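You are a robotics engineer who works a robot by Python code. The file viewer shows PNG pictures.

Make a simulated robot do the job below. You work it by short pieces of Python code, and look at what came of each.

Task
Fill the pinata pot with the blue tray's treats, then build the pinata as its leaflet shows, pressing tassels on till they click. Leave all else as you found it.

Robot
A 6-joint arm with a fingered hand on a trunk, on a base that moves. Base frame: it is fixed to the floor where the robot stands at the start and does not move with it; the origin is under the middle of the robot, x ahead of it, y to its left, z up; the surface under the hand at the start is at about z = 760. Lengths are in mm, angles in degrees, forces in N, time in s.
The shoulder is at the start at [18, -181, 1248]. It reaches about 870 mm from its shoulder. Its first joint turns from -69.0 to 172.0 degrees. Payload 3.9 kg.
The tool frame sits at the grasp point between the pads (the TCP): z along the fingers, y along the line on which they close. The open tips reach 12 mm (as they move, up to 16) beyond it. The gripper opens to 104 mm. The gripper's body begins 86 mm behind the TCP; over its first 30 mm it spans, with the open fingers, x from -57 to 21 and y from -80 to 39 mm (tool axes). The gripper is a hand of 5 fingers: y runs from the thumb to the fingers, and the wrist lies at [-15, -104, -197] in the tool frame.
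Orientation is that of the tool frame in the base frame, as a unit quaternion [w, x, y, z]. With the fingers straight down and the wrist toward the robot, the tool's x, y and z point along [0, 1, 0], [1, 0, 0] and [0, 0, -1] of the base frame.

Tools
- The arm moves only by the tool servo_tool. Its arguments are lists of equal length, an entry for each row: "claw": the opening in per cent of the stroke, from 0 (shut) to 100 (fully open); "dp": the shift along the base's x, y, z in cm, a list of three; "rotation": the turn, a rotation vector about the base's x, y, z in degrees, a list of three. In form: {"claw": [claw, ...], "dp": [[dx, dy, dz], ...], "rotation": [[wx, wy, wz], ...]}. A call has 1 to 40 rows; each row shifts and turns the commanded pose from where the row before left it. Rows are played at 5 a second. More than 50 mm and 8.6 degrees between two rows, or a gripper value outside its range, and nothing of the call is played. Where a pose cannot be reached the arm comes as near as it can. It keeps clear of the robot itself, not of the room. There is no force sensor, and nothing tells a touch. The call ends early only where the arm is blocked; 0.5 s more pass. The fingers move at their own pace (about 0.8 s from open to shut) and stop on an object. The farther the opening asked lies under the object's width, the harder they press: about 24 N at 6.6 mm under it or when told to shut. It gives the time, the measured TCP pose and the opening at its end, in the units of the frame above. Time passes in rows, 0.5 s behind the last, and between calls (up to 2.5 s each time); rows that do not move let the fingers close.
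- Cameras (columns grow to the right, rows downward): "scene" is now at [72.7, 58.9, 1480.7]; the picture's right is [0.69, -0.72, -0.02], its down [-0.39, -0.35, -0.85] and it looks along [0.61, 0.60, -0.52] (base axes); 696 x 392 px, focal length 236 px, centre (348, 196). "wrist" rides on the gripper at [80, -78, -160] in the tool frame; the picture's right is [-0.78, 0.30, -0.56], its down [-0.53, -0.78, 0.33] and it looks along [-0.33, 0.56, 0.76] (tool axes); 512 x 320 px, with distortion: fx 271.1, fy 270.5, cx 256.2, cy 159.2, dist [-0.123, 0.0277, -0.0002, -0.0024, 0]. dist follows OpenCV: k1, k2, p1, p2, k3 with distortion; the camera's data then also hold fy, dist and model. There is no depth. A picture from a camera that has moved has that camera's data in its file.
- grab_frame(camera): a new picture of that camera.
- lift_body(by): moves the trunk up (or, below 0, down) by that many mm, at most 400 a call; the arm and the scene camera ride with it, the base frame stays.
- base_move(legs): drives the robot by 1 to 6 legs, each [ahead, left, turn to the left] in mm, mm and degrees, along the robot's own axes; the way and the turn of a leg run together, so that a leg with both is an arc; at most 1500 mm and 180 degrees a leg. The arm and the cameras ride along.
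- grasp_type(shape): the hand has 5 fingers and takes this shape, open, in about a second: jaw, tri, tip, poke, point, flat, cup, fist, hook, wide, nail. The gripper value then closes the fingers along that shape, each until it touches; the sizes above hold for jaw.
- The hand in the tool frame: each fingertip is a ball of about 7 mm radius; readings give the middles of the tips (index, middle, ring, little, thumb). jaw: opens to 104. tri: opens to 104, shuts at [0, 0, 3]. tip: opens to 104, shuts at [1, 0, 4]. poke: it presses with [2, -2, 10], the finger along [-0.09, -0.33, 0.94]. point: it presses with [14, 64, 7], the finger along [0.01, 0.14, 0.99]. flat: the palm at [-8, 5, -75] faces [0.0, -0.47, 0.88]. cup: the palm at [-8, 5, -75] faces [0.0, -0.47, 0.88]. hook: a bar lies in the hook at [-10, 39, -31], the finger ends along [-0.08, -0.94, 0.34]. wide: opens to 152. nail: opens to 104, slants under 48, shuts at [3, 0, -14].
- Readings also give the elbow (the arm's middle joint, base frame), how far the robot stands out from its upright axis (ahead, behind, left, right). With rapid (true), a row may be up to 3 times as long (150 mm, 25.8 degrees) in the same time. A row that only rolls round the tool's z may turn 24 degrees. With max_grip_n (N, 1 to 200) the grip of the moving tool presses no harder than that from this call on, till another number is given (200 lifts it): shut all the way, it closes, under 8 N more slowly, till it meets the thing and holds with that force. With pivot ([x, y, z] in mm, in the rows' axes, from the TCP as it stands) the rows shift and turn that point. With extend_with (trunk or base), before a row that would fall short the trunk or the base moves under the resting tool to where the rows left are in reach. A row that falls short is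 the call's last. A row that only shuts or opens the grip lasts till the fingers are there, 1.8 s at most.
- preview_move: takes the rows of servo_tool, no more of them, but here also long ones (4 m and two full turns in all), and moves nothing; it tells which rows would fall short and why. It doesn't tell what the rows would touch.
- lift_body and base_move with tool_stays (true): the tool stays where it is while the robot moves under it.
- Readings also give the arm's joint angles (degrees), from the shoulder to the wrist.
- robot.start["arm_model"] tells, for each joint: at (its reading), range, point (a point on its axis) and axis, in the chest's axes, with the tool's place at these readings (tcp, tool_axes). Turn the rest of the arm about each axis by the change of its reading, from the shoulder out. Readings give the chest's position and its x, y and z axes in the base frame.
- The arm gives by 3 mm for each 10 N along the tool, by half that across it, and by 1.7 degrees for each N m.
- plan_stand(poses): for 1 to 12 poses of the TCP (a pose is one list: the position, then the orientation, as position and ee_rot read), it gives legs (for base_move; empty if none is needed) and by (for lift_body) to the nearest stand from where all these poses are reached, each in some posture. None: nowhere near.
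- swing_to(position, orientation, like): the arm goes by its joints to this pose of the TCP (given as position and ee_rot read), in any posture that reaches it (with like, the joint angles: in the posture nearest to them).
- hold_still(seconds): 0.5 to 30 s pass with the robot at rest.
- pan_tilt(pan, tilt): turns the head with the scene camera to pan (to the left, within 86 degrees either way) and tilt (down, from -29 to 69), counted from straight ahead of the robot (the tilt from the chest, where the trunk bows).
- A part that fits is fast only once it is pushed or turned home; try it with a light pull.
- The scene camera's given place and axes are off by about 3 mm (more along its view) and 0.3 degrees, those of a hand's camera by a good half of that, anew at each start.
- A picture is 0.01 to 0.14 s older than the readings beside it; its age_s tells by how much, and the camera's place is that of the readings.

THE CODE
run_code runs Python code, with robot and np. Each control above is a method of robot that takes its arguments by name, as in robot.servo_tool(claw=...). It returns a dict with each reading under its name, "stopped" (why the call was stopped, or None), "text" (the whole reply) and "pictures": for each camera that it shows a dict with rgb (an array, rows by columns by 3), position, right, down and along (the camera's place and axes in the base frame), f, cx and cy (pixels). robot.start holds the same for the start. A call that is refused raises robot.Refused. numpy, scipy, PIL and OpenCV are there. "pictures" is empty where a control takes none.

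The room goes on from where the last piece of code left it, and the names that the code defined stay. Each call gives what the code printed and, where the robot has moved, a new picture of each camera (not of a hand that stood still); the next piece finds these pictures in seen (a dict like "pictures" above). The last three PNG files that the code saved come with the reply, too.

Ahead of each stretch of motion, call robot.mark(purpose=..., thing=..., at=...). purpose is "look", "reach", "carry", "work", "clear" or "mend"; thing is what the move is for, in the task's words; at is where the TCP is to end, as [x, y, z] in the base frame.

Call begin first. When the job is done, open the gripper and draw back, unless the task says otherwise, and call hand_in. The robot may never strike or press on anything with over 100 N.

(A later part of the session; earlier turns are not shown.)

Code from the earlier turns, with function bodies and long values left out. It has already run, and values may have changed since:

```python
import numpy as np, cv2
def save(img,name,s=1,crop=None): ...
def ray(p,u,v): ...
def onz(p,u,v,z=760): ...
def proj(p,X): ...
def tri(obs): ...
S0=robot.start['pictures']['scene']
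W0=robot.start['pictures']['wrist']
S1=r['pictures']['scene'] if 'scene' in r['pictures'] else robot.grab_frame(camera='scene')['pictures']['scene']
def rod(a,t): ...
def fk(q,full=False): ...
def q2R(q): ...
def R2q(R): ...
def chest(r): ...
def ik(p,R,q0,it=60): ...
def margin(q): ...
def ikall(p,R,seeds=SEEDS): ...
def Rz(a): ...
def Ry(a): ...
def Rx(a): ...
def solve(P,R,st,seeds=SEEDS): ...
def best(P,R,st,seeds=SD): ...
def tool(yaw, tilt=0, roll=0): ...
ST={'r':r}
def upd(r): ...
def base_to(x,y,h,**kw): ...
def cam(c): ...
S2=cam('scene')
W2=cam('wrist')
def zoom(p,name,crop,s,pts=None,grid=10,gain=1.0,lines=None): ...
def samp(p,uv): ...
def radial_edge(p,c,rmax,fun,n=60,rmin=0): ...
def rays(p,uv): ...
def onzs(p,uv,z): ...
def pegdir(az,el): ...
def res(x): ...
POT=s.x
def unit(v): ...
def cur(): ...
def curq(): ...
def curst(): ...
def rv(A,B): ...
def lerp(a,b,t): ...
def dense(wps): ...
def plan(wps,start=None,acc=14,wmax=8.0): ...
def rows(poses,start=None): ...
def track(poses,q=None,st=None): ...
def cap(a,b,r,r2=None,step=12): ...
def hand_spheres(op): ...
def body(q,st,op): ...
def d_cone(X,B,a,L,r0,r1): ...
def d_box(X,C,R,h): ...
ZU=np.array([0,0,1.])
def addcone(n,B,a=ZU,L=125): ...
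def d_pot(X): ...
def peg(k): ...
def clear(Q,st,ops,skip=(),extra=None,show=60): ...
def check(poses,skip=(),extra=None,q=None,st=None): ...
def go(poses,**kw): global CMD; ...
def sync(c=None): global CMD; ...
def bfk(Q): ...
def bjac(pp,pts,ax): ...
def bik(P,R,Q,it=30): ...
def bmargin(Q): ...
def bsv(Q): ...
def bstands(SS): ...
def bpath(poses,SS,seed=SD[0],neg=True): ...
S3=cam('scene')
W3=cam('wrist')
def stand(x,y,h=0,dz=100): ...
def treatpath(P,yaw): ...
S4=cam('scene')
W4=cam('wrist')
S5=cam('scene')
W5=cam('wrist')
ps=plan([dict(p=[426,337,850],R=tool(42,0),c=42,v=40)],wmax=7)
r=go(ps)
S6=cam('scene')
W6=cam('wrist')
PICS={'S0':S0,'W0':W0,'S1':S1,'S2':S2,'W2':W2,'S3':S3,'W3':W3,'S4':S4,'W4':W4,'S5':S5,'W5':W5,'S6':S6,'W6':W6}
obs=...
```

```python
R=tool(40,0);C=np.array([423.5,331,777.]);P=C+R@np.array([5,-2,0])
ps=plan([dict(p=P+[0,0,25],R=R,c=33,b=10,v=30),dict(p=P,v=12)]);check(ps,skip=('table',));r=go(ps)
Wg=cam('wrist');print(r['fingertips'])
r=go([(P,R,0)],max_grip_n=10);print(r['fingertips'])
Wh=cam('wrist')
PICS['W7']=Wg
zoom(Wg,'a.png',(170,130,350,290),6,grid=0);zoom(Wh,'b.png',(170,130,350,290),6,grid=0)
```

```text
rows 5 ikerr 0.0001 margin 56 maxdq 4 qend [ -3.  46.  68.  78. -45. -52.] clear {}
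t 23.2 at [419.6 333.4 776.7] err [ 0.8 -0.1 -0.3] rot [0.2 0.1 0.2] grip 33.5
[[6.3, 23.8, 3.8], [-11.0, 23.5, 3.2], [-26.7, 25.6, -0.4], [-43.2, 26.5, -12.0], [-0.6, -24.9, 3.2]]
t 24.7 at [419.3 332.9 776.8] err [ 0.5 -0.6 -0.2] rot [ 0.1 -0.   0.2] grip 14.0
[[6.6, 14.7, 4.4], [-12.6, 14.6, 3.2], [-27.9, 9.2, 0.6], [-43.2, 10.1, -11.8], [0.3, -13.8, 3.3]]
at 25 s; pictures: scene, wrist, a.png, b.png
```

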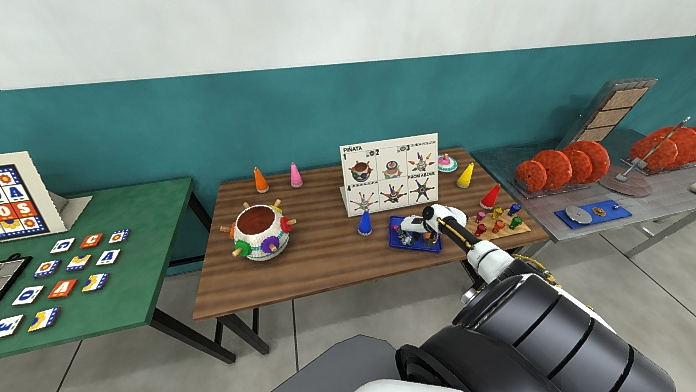

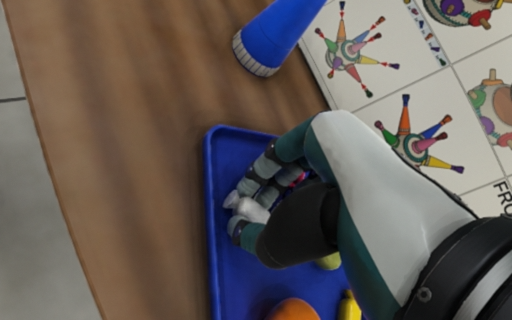

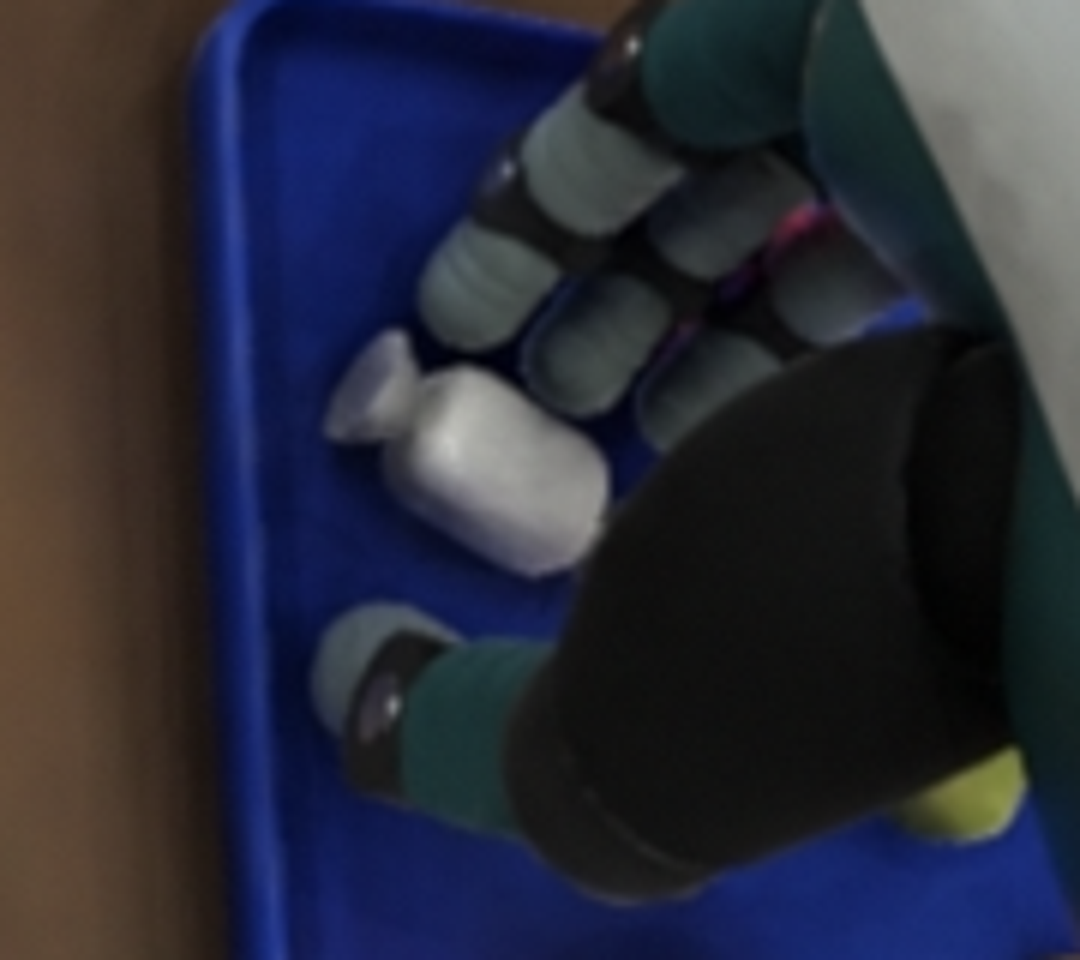

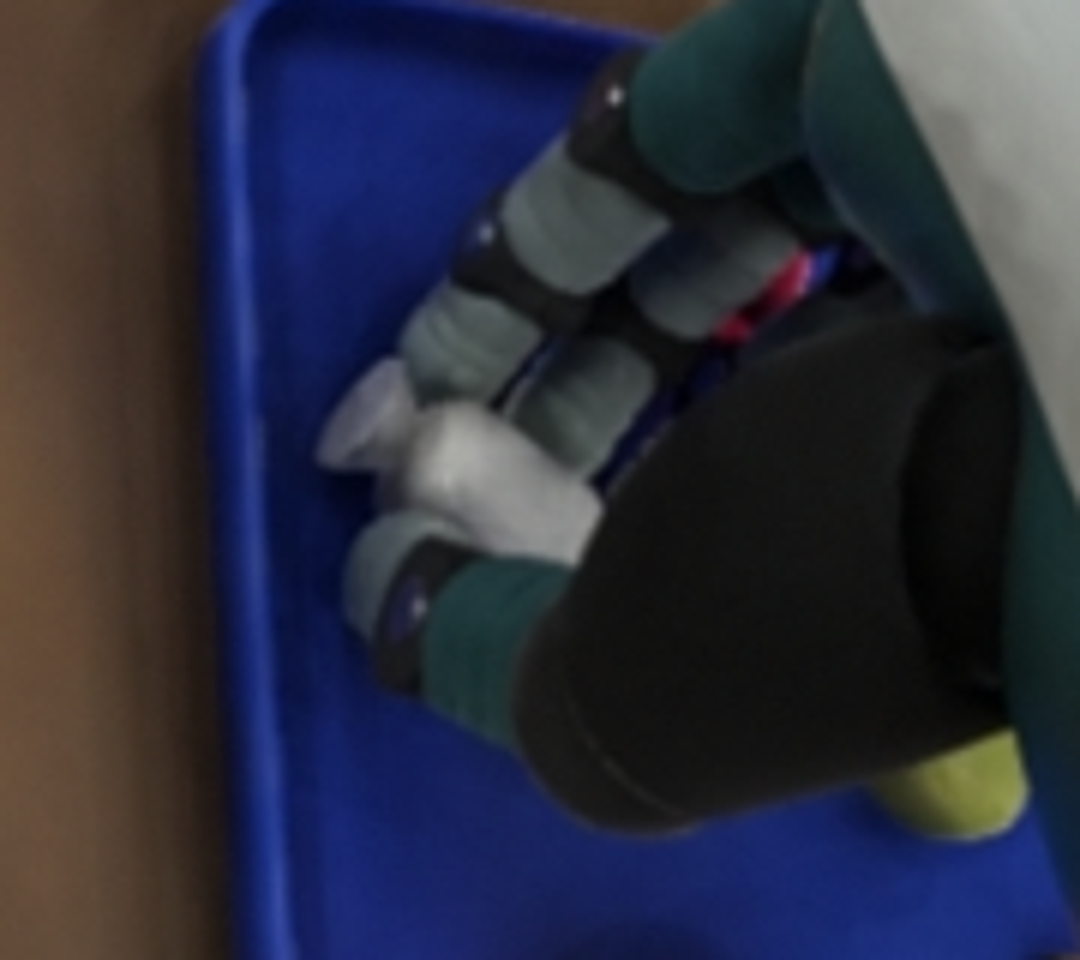

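```python
PC=np.array([POT[0],POT[1],0])
def handclear(P,R,op,f):
    H=hand_spheres(op);return (f(P+H[:,:3]@R.T)-H[:,3]).min()
for tilt in (0,10,20):
  for z in (900,885,870):
    R=tool(52,tilt);b=max(((handclear(PC+[0,0,z]+Rz(52)@np.array([a,bb,0]),R,38,d_pot),a,bb) for a in range(-15,30,5) for bb in range(5,30,4)))
    print(tilt,z,b)
```

```text
0 900 (np.float64(5.728525849501208), -5, 13)
0 885 (np.float64(0.14243313467039975), -5, 17)
0 870 (np.float64(0.28852812789045856), -5, 13)
10 900 (np.float64(4.909784459284495), 5, 13)
10 885 (np.float64(0.27197471957877717), 5, 13)
10 870 (np.float64(-1.1892889654176475), 5, 13)
20 900 (np.float64(5.218088328395959), 10, 9)
20 885 (np.float64(-0.12849998172909594), 10, 9)
20 870 (np.float64(-4.228655248458933), 15, 17)
at 25 s; pictures: none, as the robot has not moved
```

```python
RP=tool(52,10);PP=PC+Rz(52)@np.array([5,13,0])
def to_pot(zrel=900):
    P,R,c=CMD;yaw=np.degrees(np.arctan2(R[1,1],R[0,1]))
    return plan([dict(p=P+[0,0,120],b=60),dict(p=[450,480,955],R=tool((yaw*2+50)/3,5),b=100),dict(p=PP+[0,0,975],R=RP,b=45),dict(p=PP+[0,0,zrel],v=25)])
robot.mark(purpose='carry',thing="white treat into the pinata pot",at=(PP+[0,0,900]).tolist())
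ps=to_pot(930);Qs=check(ps,skip=('table',));print(bsv(Qs).min())
print(robot.preview_move(**rows(ps))['text'])
r=go(ps);print(r['fingertips'])
PICS['W8']=cam('wrist');PICS['S8']=cam('scene')
save(PICS['W8']['rgb'],'a.png',3);zoom(PICS['S8'],'b.png',(200,130,360,280),7,grid=0)
```

```text
rows 19 ikerr 0.0002 margin 10 maxdq 10 qend [ 37. -13.  61.  12. -57. -31.] clear {'pot': (28, 18, 'hand'), 'pegs': (59, 13, 'hand')}
0.2980595128878652
every row is in reach
fingertips at the last pose, as now bent (base frame): [[530.0, 892.0, 929.0], [544.0, 880.0, 930.0], [553.0, 866.0, 932.0], [565.0, 857.0, 944.0], [517.0, 866.0, 925.0]]
t 29.5 at [526.2 875.1 929.8] err [ 0.4 -1.8 -0.2] rot [ 0.1 -0.2  0.1] grip 12.5
[[5.8, 14.3, 3.2], [-10.9, 13.6, 4.0], [-27.9, 10.1, 0.3], [-43.2, 10.1, -11.8], [0.0, -14.4, 3.0]]
at 30 s; pictures: scene, wrist, a.png, b.png
```

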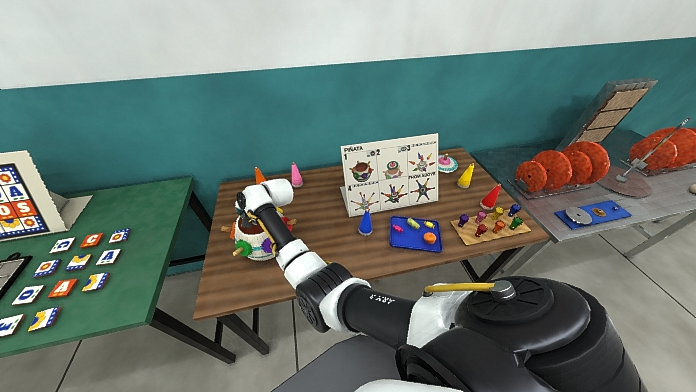

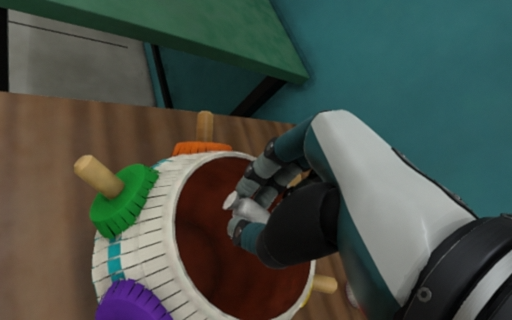

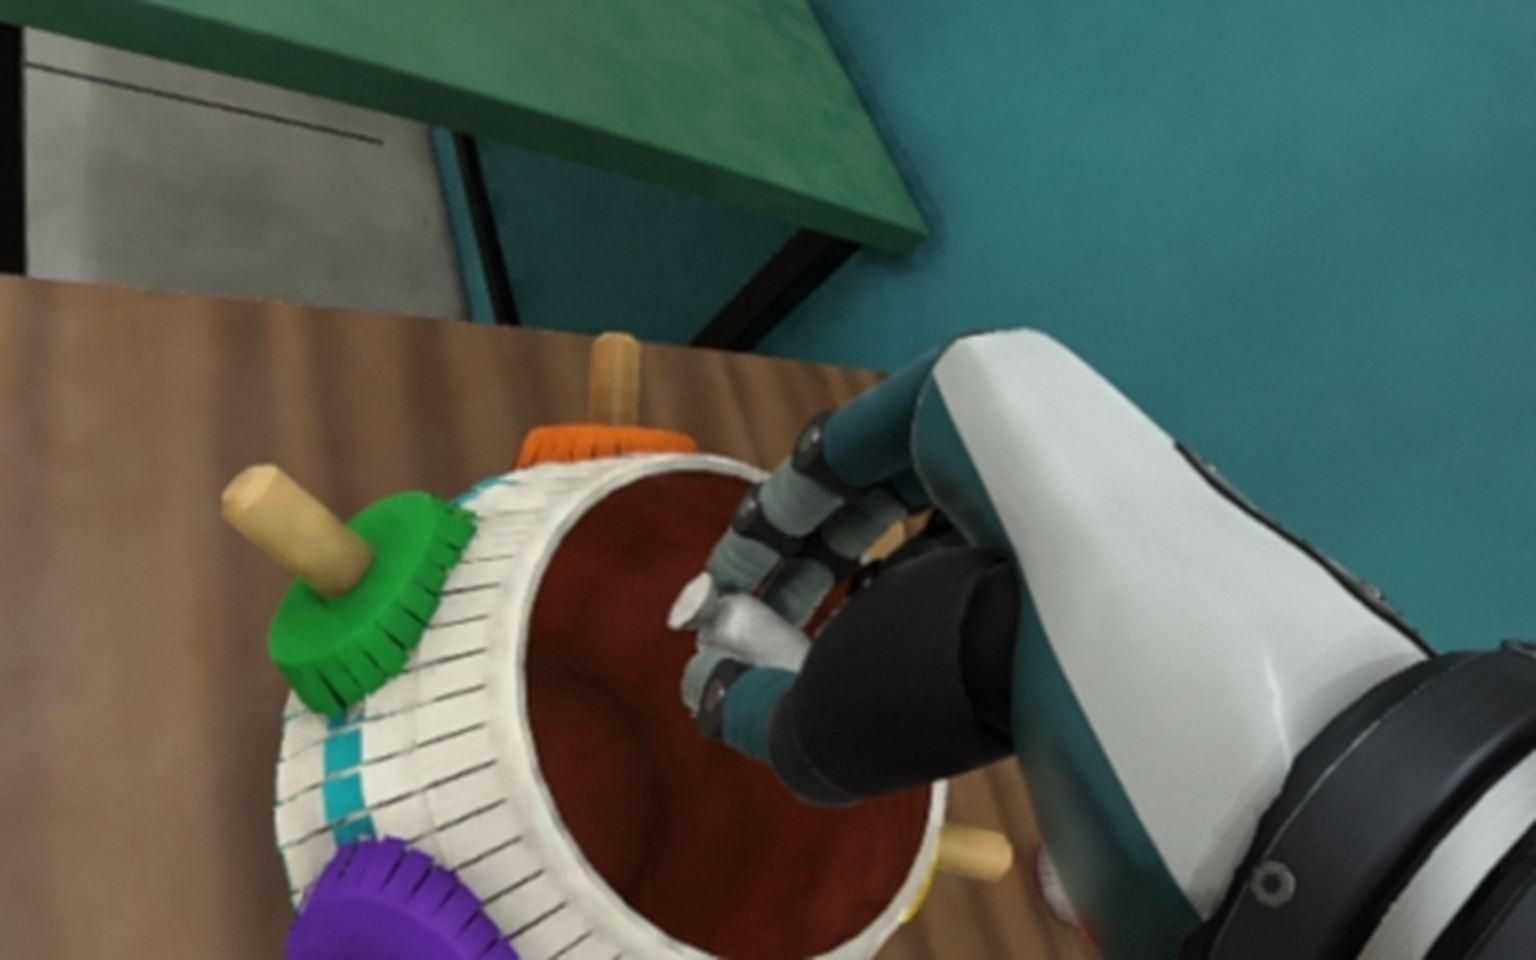

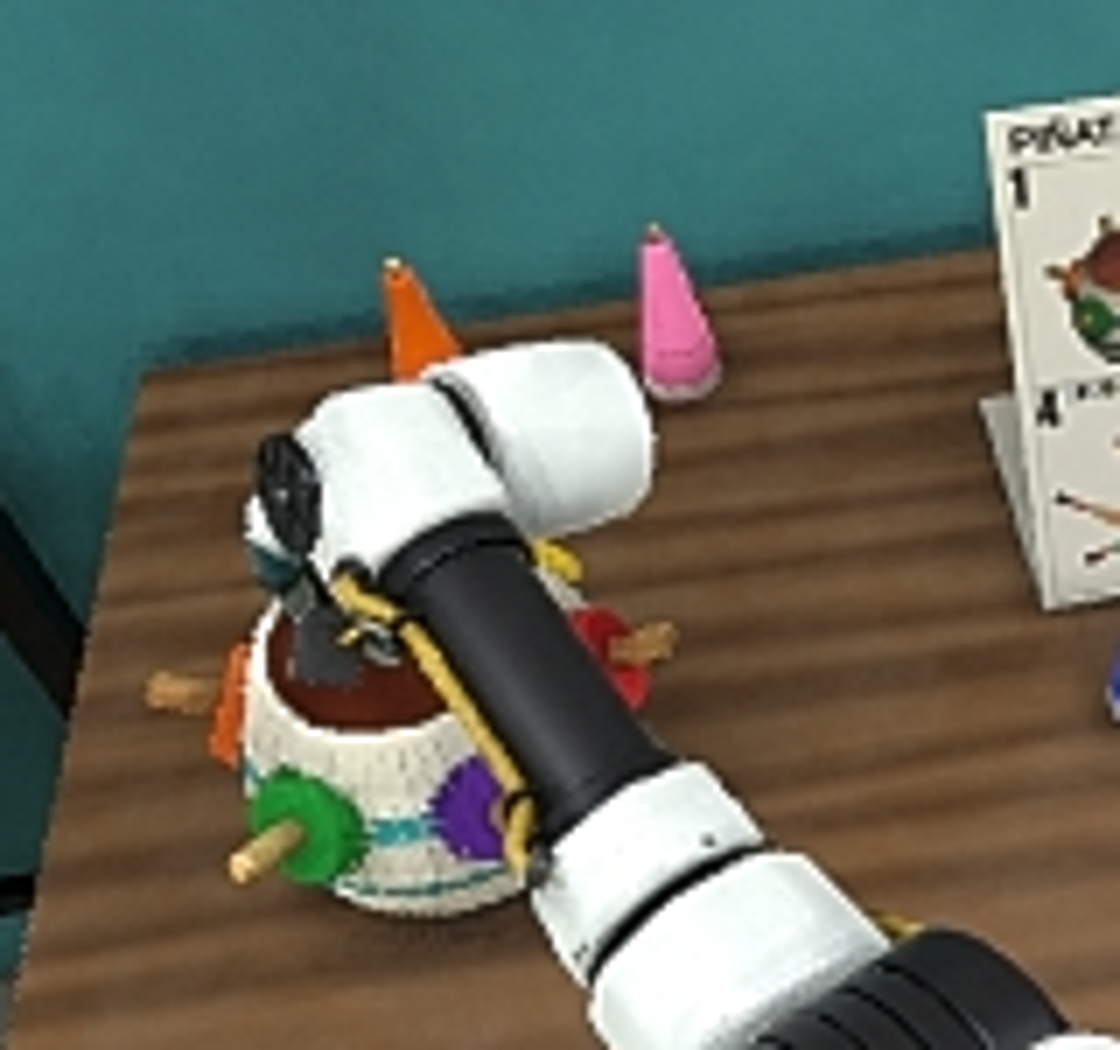

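```python
def body(q,st,op):
    c,cr=st;p,R,pts,ax=fk(q,True);H=hand_spheres(op)
    S=[np.c_[p+H[:,:3]@R.T,H[:,3]]]
    w=pts[4];S+=[cap(w-ax[4]*75,w+ax[4]*20,42,44,20),cap(pts[3],pts[3]+ax[3]*((w-pts[3])@ax[3]),48,38,20),cap(pts[2],pts[3],55,50,20),cap(pts[1],pts[2],60,55,25)]
    S=np.vstack(S);S[:,:3]=c+S[:,:3]@cr.T;return S,len(H)
def overlay_body(p,name,crop,s):
    S,n=body(curq(),curst(),ST['r']['grip_width']);L=[]
    for x in S[::2]:
        v=unit(x[:3]-p['position']);a=unit(np.cross(v,ZU));b=np.cross(v,a);t=np.linspace(0,2*np.pi,17)
        L.append(proj(p,x[:3]+x[3]*(np.outer(np.cos(t),a)+np.outer(np.sin(t),b))))
    zoom(p,name,crop,s,grid=0,lines=L)
overlay_body(PICS['S8'],'c.png',(200,130,400,330),6)
r=go(plan([dict(p=PP+[0,0,900],v=20)])+[(PP+[0,0,900],RP,34)])
PICS['W9']=cam('wrist');print(r['fingertips'])
def to_tray(P,R,c):
    yaw=np.degrees(np.arctan2(R[1,1],R[0,1]))
    return plan([dict(p=PP+[0,0,975],b=35),dict(p=[450,480,955],R=tool((yaw*2+50)/3,5),c=c,b=100),dict(p=P+[0,0,50],R=R,b=50),dict(p=P)])
robot.mark(purpose='reach',thing="pink treat on the blue tray",at=[476,342,777])
R=tool(-49,0);ps=to_tray(np.array([477,343,840.]),R,36);Qs=check(ps);r=go(ps)
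PICS['W10']=cam('wrist');PICS['S10']=cam('scene')
save(PICS['W10']['rgb'],'a.png',3);save(PICS['W9']['rgb'],'b.png',2)
```

```text
t 31.3 at [526.5 876.1 900.1] err [ 0.7 -0.8  0.1] rot [ 0.1 -0.4  0.1] grip 33.6
[[5.4, 24.7, 4.5], [-11.4, 25.0, 4.4], [-27.7, 25.2, 0.4], [-43.9, 26.4, -11.9], [0.0, -26.1, 2.5]]
rows 19 ikerr 0.0001 margin 10 maxdq 10 qend [  7.  28.  74.  -7. -68.  71.] clear {'c_blue': (48, 12, 'hand'), 'pot': (9, 0, 'hand'), 'pegs': (53, 0, 'hand')}
t 35.4 at [475.7 343.  839.9] err [-1.3  0.  -0.1] rot [-0.3  0.   0.2] grip 34.6
at 35 s; pictures: scene, wrist, c.png, a.png, b.png
```

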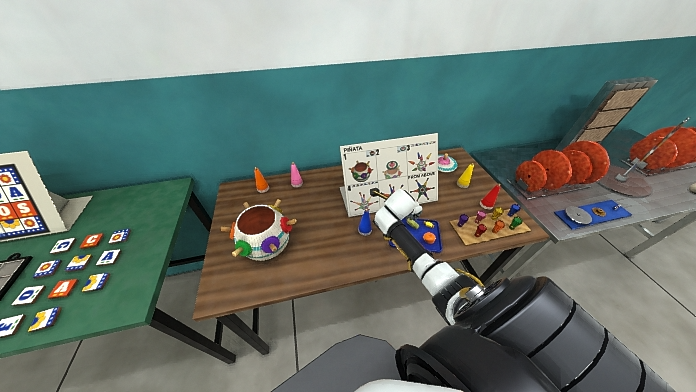

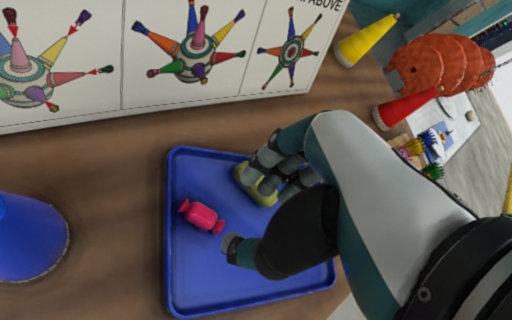

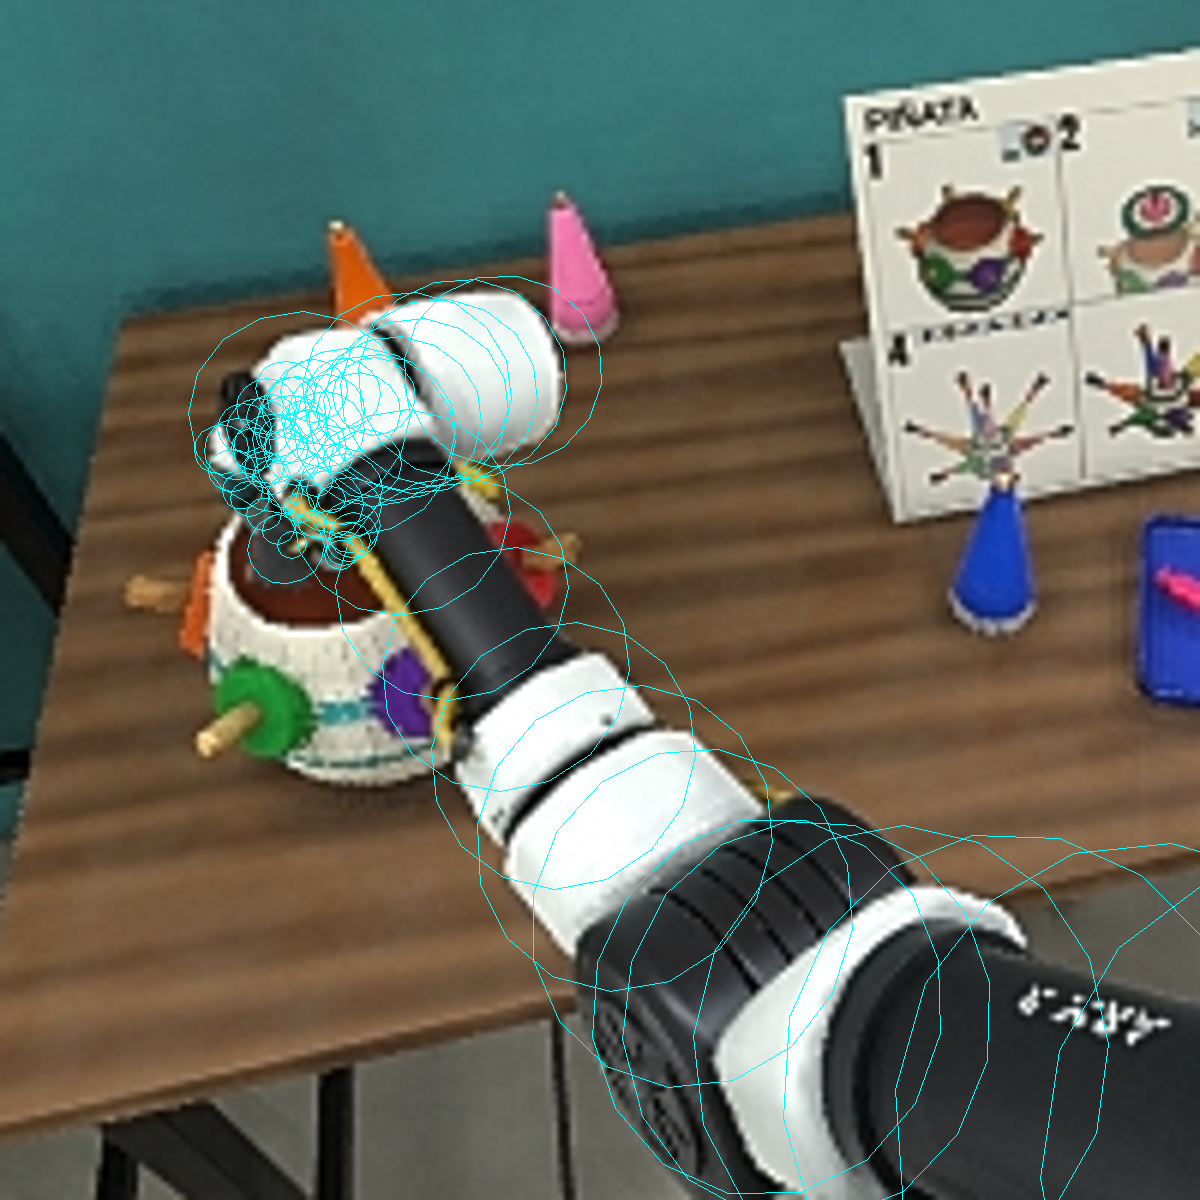

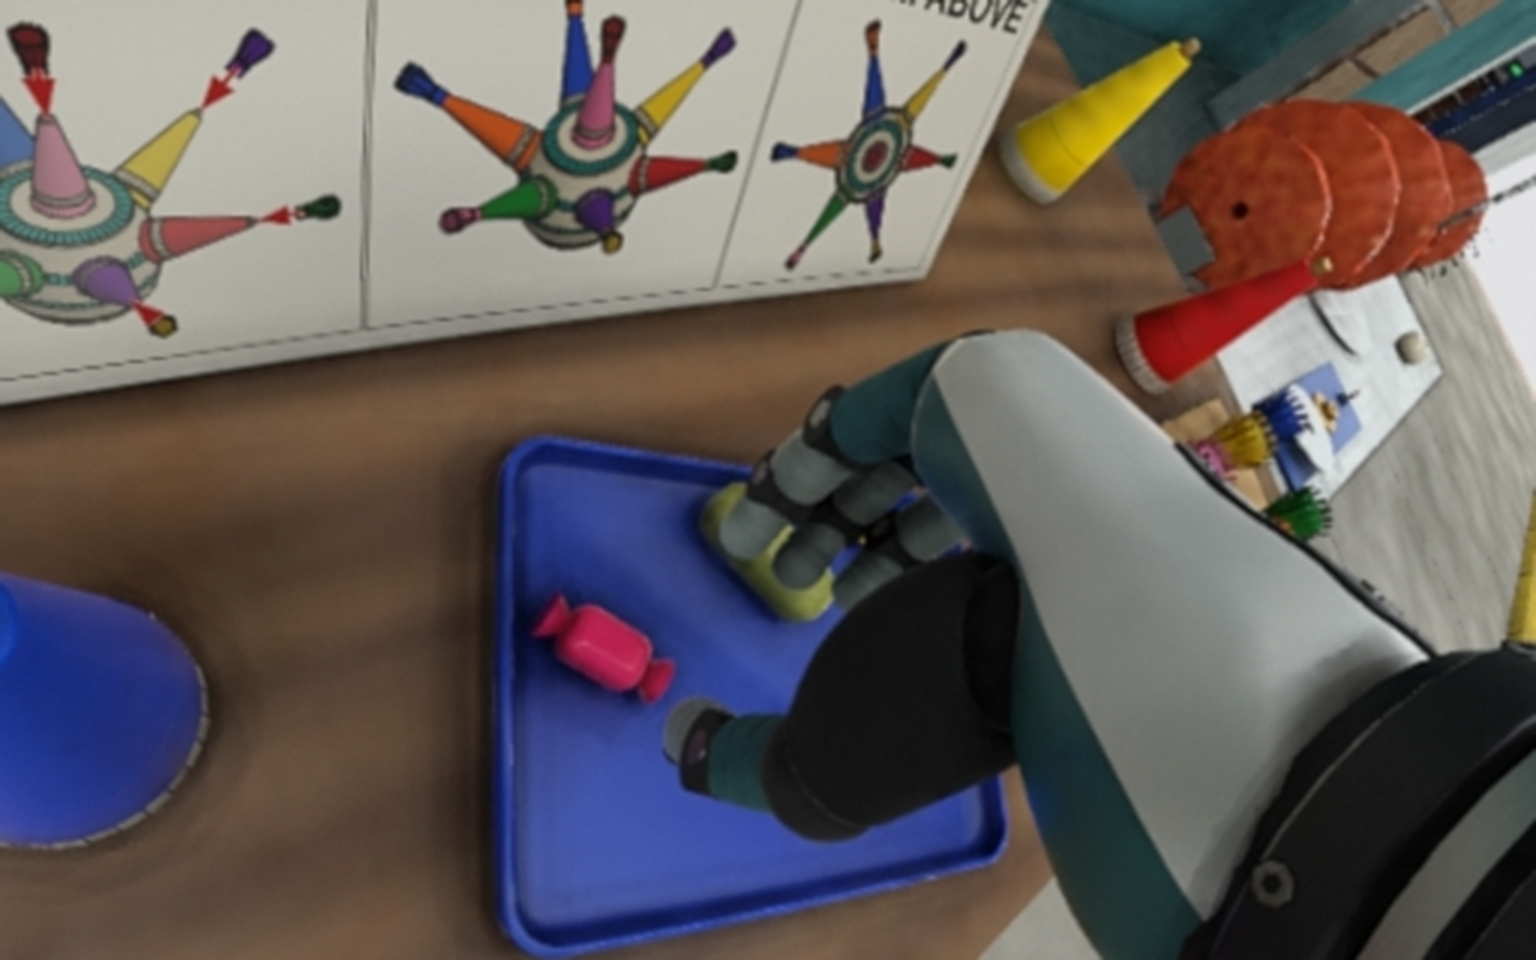

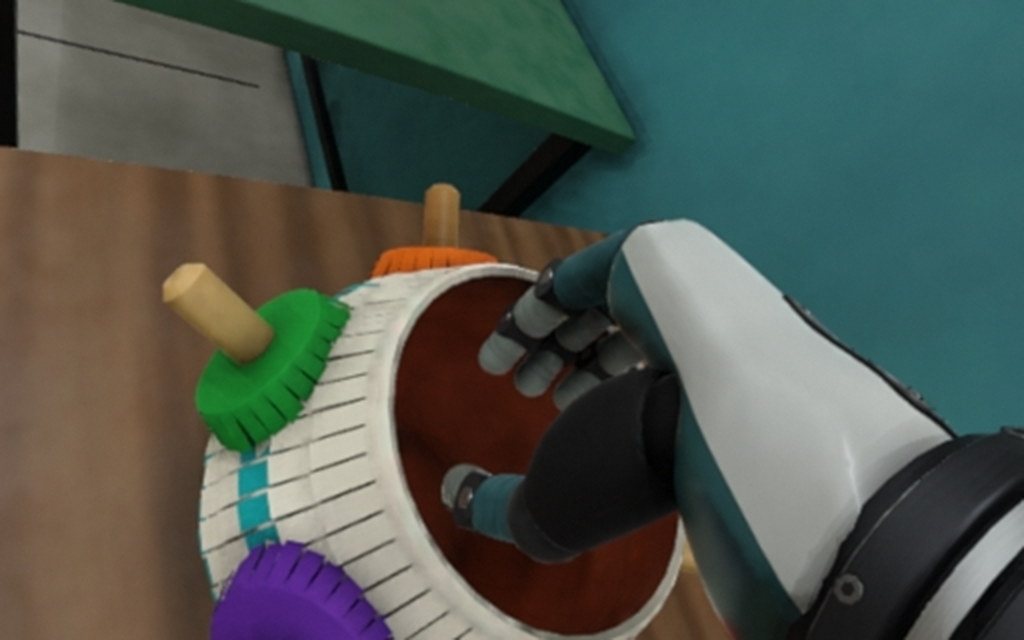

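```python
W10=PICS['W10']
print('pink',tri([(W10,200.7,215.3),(W6,244,202)]))
A=onz(W10,182,205,772);B=onz(W10,220,227,772);print((A+B)/2,np.degrees(np.arctan2(*(A-B)[[1,0]])))
print('bluetip',tri([(W6,289.3,24),(W5,161.5,220.5),(S1,247.6,164.5)]))
print('cane',onz(W10,255,184,774),onz(W10,241,168,774),onz(W10,271,200,774))
R=tool(-49,0);P=onz(W10,200.7,215.3,772);P[2]=776.5;P=P+R@np.array([2,0,0])
ps=plan([dict(p=P+[0,0,25],R=R,c=34,b=10,v=30),dict(p=P,v=12)]);check(ps,skip=('table',));print(P)
```

```text
pink (array([485.8, 341.3, 757.7]), [[-0.1, 0.1], [0.1, 0.1]])
[484.7 347.5 772. ] 40.168089011846064
bluetip (array([516. , 477.7, 887.3]), [[-0.2, -3.3], [0.2, -1.0], [0.9, 0.7]])
cane [494.3 278.8 774. ] [515.  287.6 774. ] [472.  267.2 774. ]
rows 5 ikerr 0.0001 margin 46 maxdq 6 qend [ 14.  23.  56. -14. -55.  73.] clear {'c_blue': (29, 4, 'hand')}
[487.3 349.2 776.5]
at 35 s; pictures: none, as the robot has not moved
```

```python
TR=[onz(W10,*uv,777) for uv in ((171,165),(171,298),(190,148),(240,155),(190,316),(325,288),(333,270))]
print(np.array(TR))
n=unit(np.cross(TR[0]-TR[1],ZU));print('n',n.round(2),[(round((P+R@np.array(t)-TR[0])@n,1)) for t in ([0,-25,3],[6,25,3],[2,-38,-25])])
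print(tri([(W10,200.7,215.3),(PICS['S8'],*proj(PICS['S8'],[485.5,347.7,772]))]))
zoom(PICS['S8'],'a.png',(385,210,450,258),14,pts=proj(PICS['S8'],[[485.5,347.7,772],[494,279,774],[474,216,772],[405,248,784]]))
```

```text
[[536.4 359.1 777. ]
 [435.7 399.  777. ]
 [547.5 335.6 777. ]
 [527.9 284.6 777. ]
 [416.  390.9 777. ]
 [358.9 247.6 777. ]
 [368.4 225.1 777. ]]
n [-0.4 -0.9  0. ] [np.float64(15.8), np.float64(33.5), np.float64(8.1)]
(array([485.8, 347.5, 771.5]), [[0.1, -0.1], [-0.0, 0.0]])
at 35 s; pictures: a.png
```

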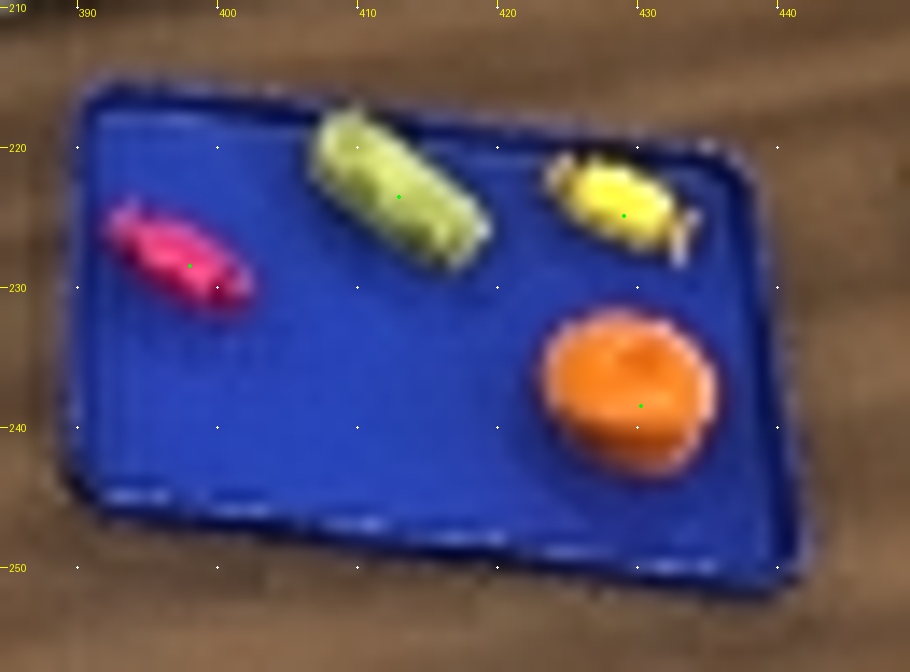

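```python
r=go(ps+[(P,R,34)][:0]);PICS['W11']=cam('wrist')
r=go([(P,R,0)],max_grip_n=10);print(r['fingertips']);Wh=cam('wrist')
assert r['grip_width']>8
zoom(Wh,'a.png',(170,130,350,290),5,grid=0)
robot.mark(purpose='carry',thing="pink treat into the pinata pot",at=(PP+[0,0,900]).tolist())
ps=to_pot(900);Qs=check(ps,skip=('table',));r=go(ps);print(r['fingertips'])
PICS['W12']=cam('wrist');PICS['S12']=cam('scene')
```

```text
t 36.8 at [486.3 348.9 777.4] err [-1.  -0.3  0.9] rot [-0.3  0.   0.3] grip 33.8
t 38.2 at [486.2 348.6 777.7] err [-1.1 -0.6  1.2] rot [-0.4 -0.   0.2] grip 11.1
[[5.6, 12.9, 4.9], [-11.4, 12.5, 4.7], [-28.4, 8.0, 1.0], [-42.0, 8.7, -11.5], [0.9, -16.4, 3.4]]
rows 20 ikerr 0.0002 margin 10 maxdq 11 qend [ 38. -12.  56.  14. -52. -33.] clear {'c_blue': (39, 0, 'hand'), 'pot': (13, 19, 'hand'), 'pegs': (57, 13, 'hand')}
t 42.6 at [523.4 875.7 901. ] err [-2.4 -1.2  1. ] rot [ 0.1 -0.3  0.4] grip 10.4
[[6.2, 12.0, 4.7], [-11.4, 11.7, 2.8], [-27.8, 7.1, 0.4], [-42.0, 8.7, -11.5], [0.1, -15.5, 2.2]]
at 43 s; pictures: scene, wrist, a.png
```

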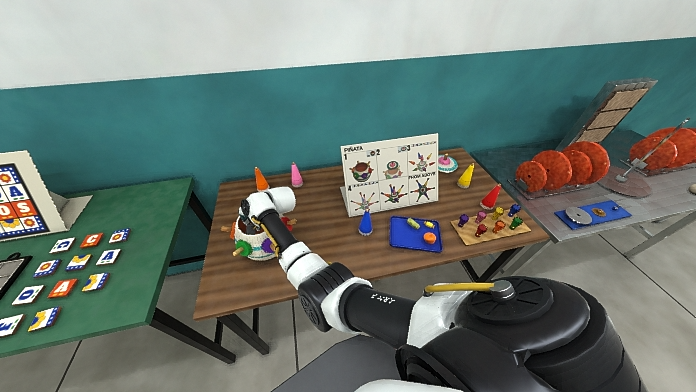

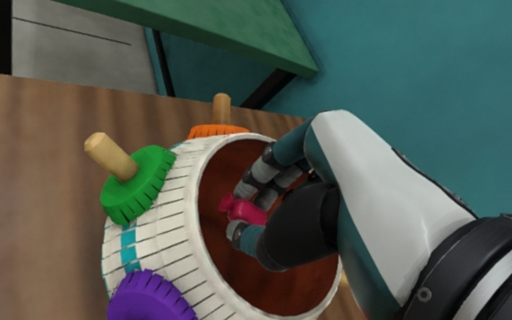

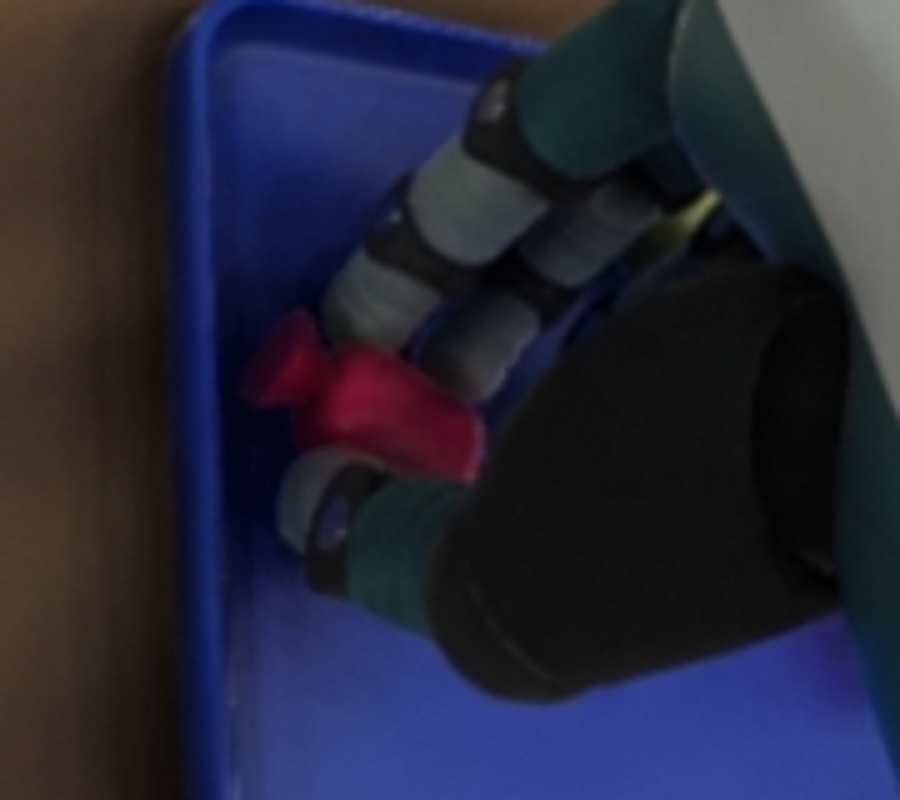

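```python
r=go([(CMD[0],CMD[1],34)]);PICS['W13']=cam('wrist')
robot.mark(purpose='reach',thing="yellow treat on the blue tray",at=[472,214,777])
R=tool(-44,0);ps=to_tray(np.array([470,214,830.]),R,32);Qs=check(ps);print(bsv(Qs).min());r=go(ps)
PICS['W14']=W14=cam('wrist');PICS['S14']=cam('scene')
zoom(W14,'a.png',(120,100,340,300),6);save(PICS['W13']['rgb'],'b.png',1.5)
```

```text
t 43.8 at [523.5 875.4 901.4] err [-2.3 -1.5  1.4] rot [ 0.1 -0.3  0.4] grip 35.5
rows 21 ikerr 0.0002 margin 10 maxdq 10 qend [  3.  42.  63.  10. -50.  62.] clear {'table': (55, 20, 'hand'), 'c_blue': (56, 12, 'hand'), 'pot': (9, 0, 'hand'), 'pegs': (53, 0, 'hand')}
0.4457758782718806
t 48.4 at [469.7 212.2 830.6] err [-0.3 -1.8  0.6] rot [-0.3 -0.1  0.2] grip 34.6
at 48 s; pictures: scene, wrist, a.png, b.png
```

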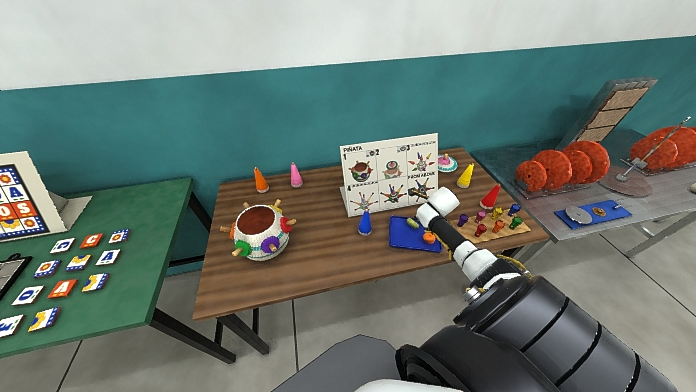

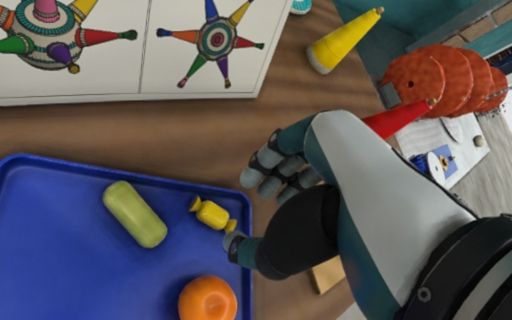

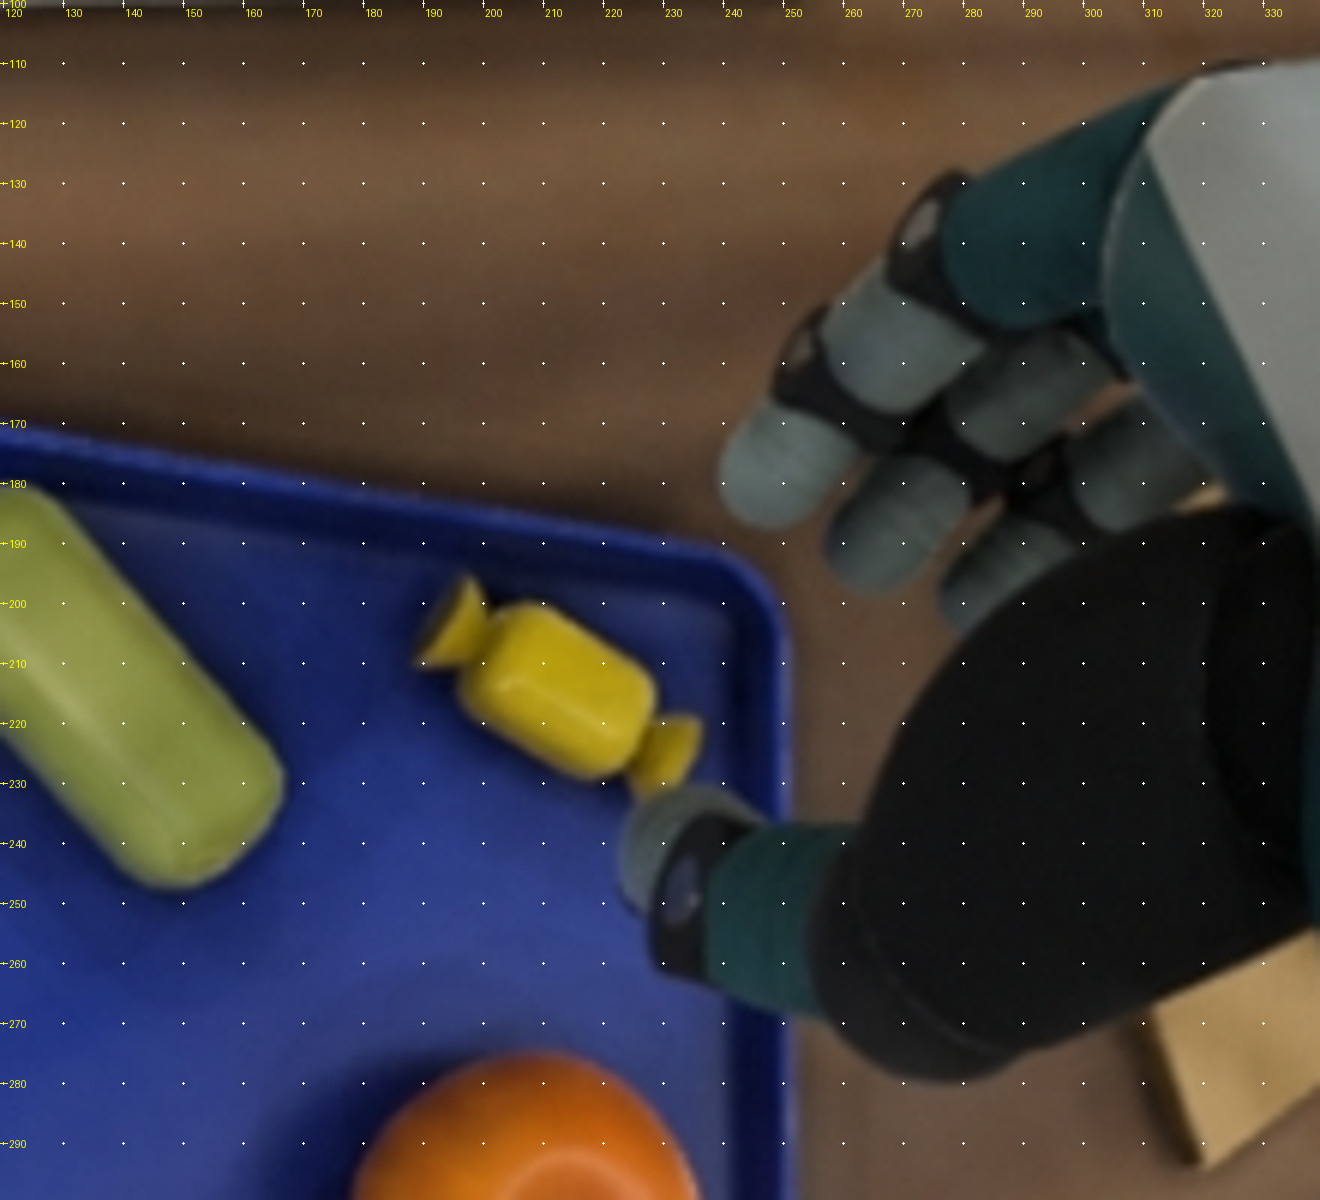

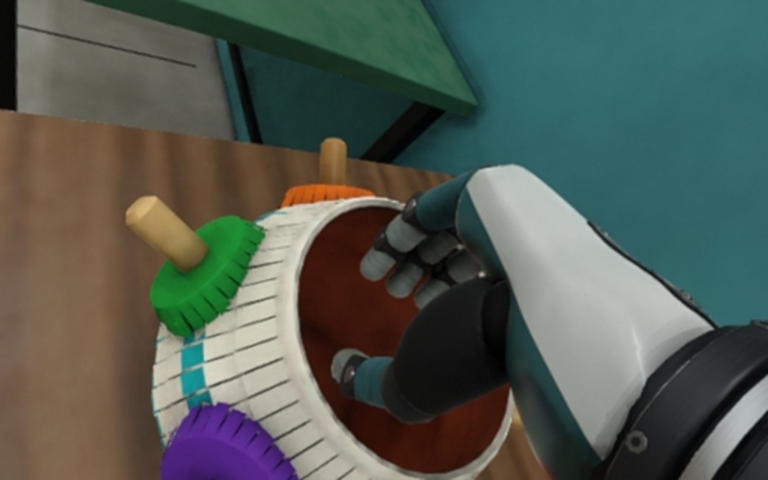

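```python
print('rim corner z',tri([(W14,13,157),(W10,176,149)]), tri([(W14,246,195.5),(S1,335.5,213.7),(S2,681.5,333)]))
print('yellow',tri([(W14,212.5,214.5),(W6,288.5,316)]),'cane',tri([(W14,134.5,213.5),(W10,255,184)]),'orange',onz(W14,207.5,304,784))
zr=775
E1=[onz(W14,150,176.5,zr),onz(W14,230,190.5,zr)];E2=[onz(W14,249.3,215,zr),onz(W14,250,290,zr)]
F1=[onz(W14,150,186,763),onz(W14,230,199,763)]
Y=onz(W14,212.5,214.5,771);A=onz(W14,193,203,771);B=onz(W14,231,226,771);print(E1,E2,F1,Y,np.degrees(np.arctan2(*(A-B)[[1,0]])))
n1=unit(np.cross(ZU,E1[0]-E1[1]));n2=unit(np.cross(E2[1]-E2[0],ZU));print(n1.round(2),n2.round(2),(Y-E1[0])@n1,(Y-E2[0])@n2,(Y-F1[0])@n1)
for yaw in (-44,-50,-56):
  for dx in (-4,0,3):
    R=tool(yaw);P=Y+R@np.array([dx,-1.5,0])
    print(yaw,dx,[(round((P+R@np.array(t)-E1[0])@n1),round((P+R@np.array(t)-E2[0])@n2)) for t in ([6,21.5,3],[-11,21.5,3],[-27,22,0],[-43,23,0])])
```

```text
rim corner z (array([551.8, 345. , 767.7]), [[0.0, -0.7], [0.1, 0.5]]) (array([480.3, 172.9, 771.2]), [[-0.7, 2.1], [0.5, -0.9], [-0.1, 0.6]])
yellow (array([474.2, 213.7, 772. ]), [[-1.0, 0.3], [0.6, 0.8]]) cane (array([493.7, 274.7, 768.4]), [[-0.1, -1.1], [0.2, 0.7]]) orange [410.5 246.1 784. ]
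[array([517.9, 257.6, 775. ]), array([490.5, 189.5, 775. ])] [array([463.2, 177.6, 775. ]), array([401.5, 202.4, 775. ])] [array([512.7, 255.9, 763. ]), array([483.8, 184.9, 763. ])] [474.3 212.1 771. ] 44.33954104128786
[-0.9  0.4  0. ] [ 0.4  0.9 -0. ] 23.499192248873506 36.180948269387244 19.333876187146753
-44 -4 [(4, 30), (11, 15), (16, 0), (21, -15)]
-44 0 [(3, 34), (9, 18), (15, 3), (20, -12)]
-44 3 [(2, 37), (8, 21), (14, 6), (19, -9)]
-50 -4 [(5, 29), (13, 14), (20, -1), (27, -15)]
-50 0 [(3, 32), (11, 17), (18, 3), (25, -12)]
-50 3 [(2, 35), (10, 20), (17, 5), (23, -9)]
-56 -4 [(6, 27), (15, 13), (24, -1), (32, -15)]
-56 0 [(4, 30), (13, 16), (22, 2), (30, -11)]
-56 3 [(2, 32), (11, 18), (20, 5), (28, -9)]
at 48 s; pictures: none, as the robot has not moved
```

```python
r=upd(robot.grasp_type(shape='tip'));print(r['text'])
CMD=(CMD[0],CMD[1],100)
R=tool(-70,0);P=Y+R@np.array([-3,-3.5,0]);P[2]=776
ps=plan([dict(p=P+[0,0,30],R=R,c=34,v=30)],wmax=7);ps=ps+[ps[-1]];check(ps,skip=('table',));r=go(ps);print(r['fingertips'])
PICS['W15']=W15=cam('wrist')
ft=np.array(r['fingertips']);print([(round((P+R@t-E1[0])@n1),round((P+R@t-E2[0])@n2),round((P+R@t)[2])) for t in ft])
zoom(W15,'a.png',(120,100,340,300),6)
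```

```text
time_s: 49.3
position: [470.4, 212.9, 830.9]
ee_rot: [0.004, 0.92, 0.392, 0.0]
grip_width: 97.8
shape: tip
fingertips: [[1.3, 57.4, 2.8], [-9.0, -3.7, -44.0], [-25.5, -7.1, -52.2], [-37.7, -9.3, -56.8], [-0.1, -58.3, 1.4]]
joint angles: [1.9, 41.8, 0.0, 65.0, 9.1, -51.4, 63.5]
elbow: [81.9, 335.3, 1102.3]
trunk travel left (down, up): [-452.0, 6.0]
robot x, y, heading: [-100.5, 696.7, 20.0]
stands out: [406.0, 309.0, 284.0, 711.0]
chest position: [-124.1, 682.2, 1346.9]
chest axes: [[0.9395, 0.3427, -0.0003], [-0.3427, 0.9394, 0.0041], [0.0017, -0.0037, 1.0]]
head pan, tilt: [-32.9, 46.1]
rows 9 ikerr 0.0000 margin 45 maxdq 4 qend [ 16.  34.  47.  -5. -60.  83.] clear {}
t 51.9 at [468.8 213.5 807.9] err [-1.5 -0.9  1.9] rot [-0.   0.2  0.5] grip 35.4
[[1.2, 23.1, 2.4], [-9.2, -3.8, -48.4], [-25.3, -7.5, -55.9], [-36.0, -8.7, -61.9], [0.0, -24.1, 2.9]]
[(12, 20, 774), (37, 33, 824), (52, 25, 832), (61, 19, 838), (44, 55, 773)]
at 52 s; pictures: scene, wrist, a.png
```

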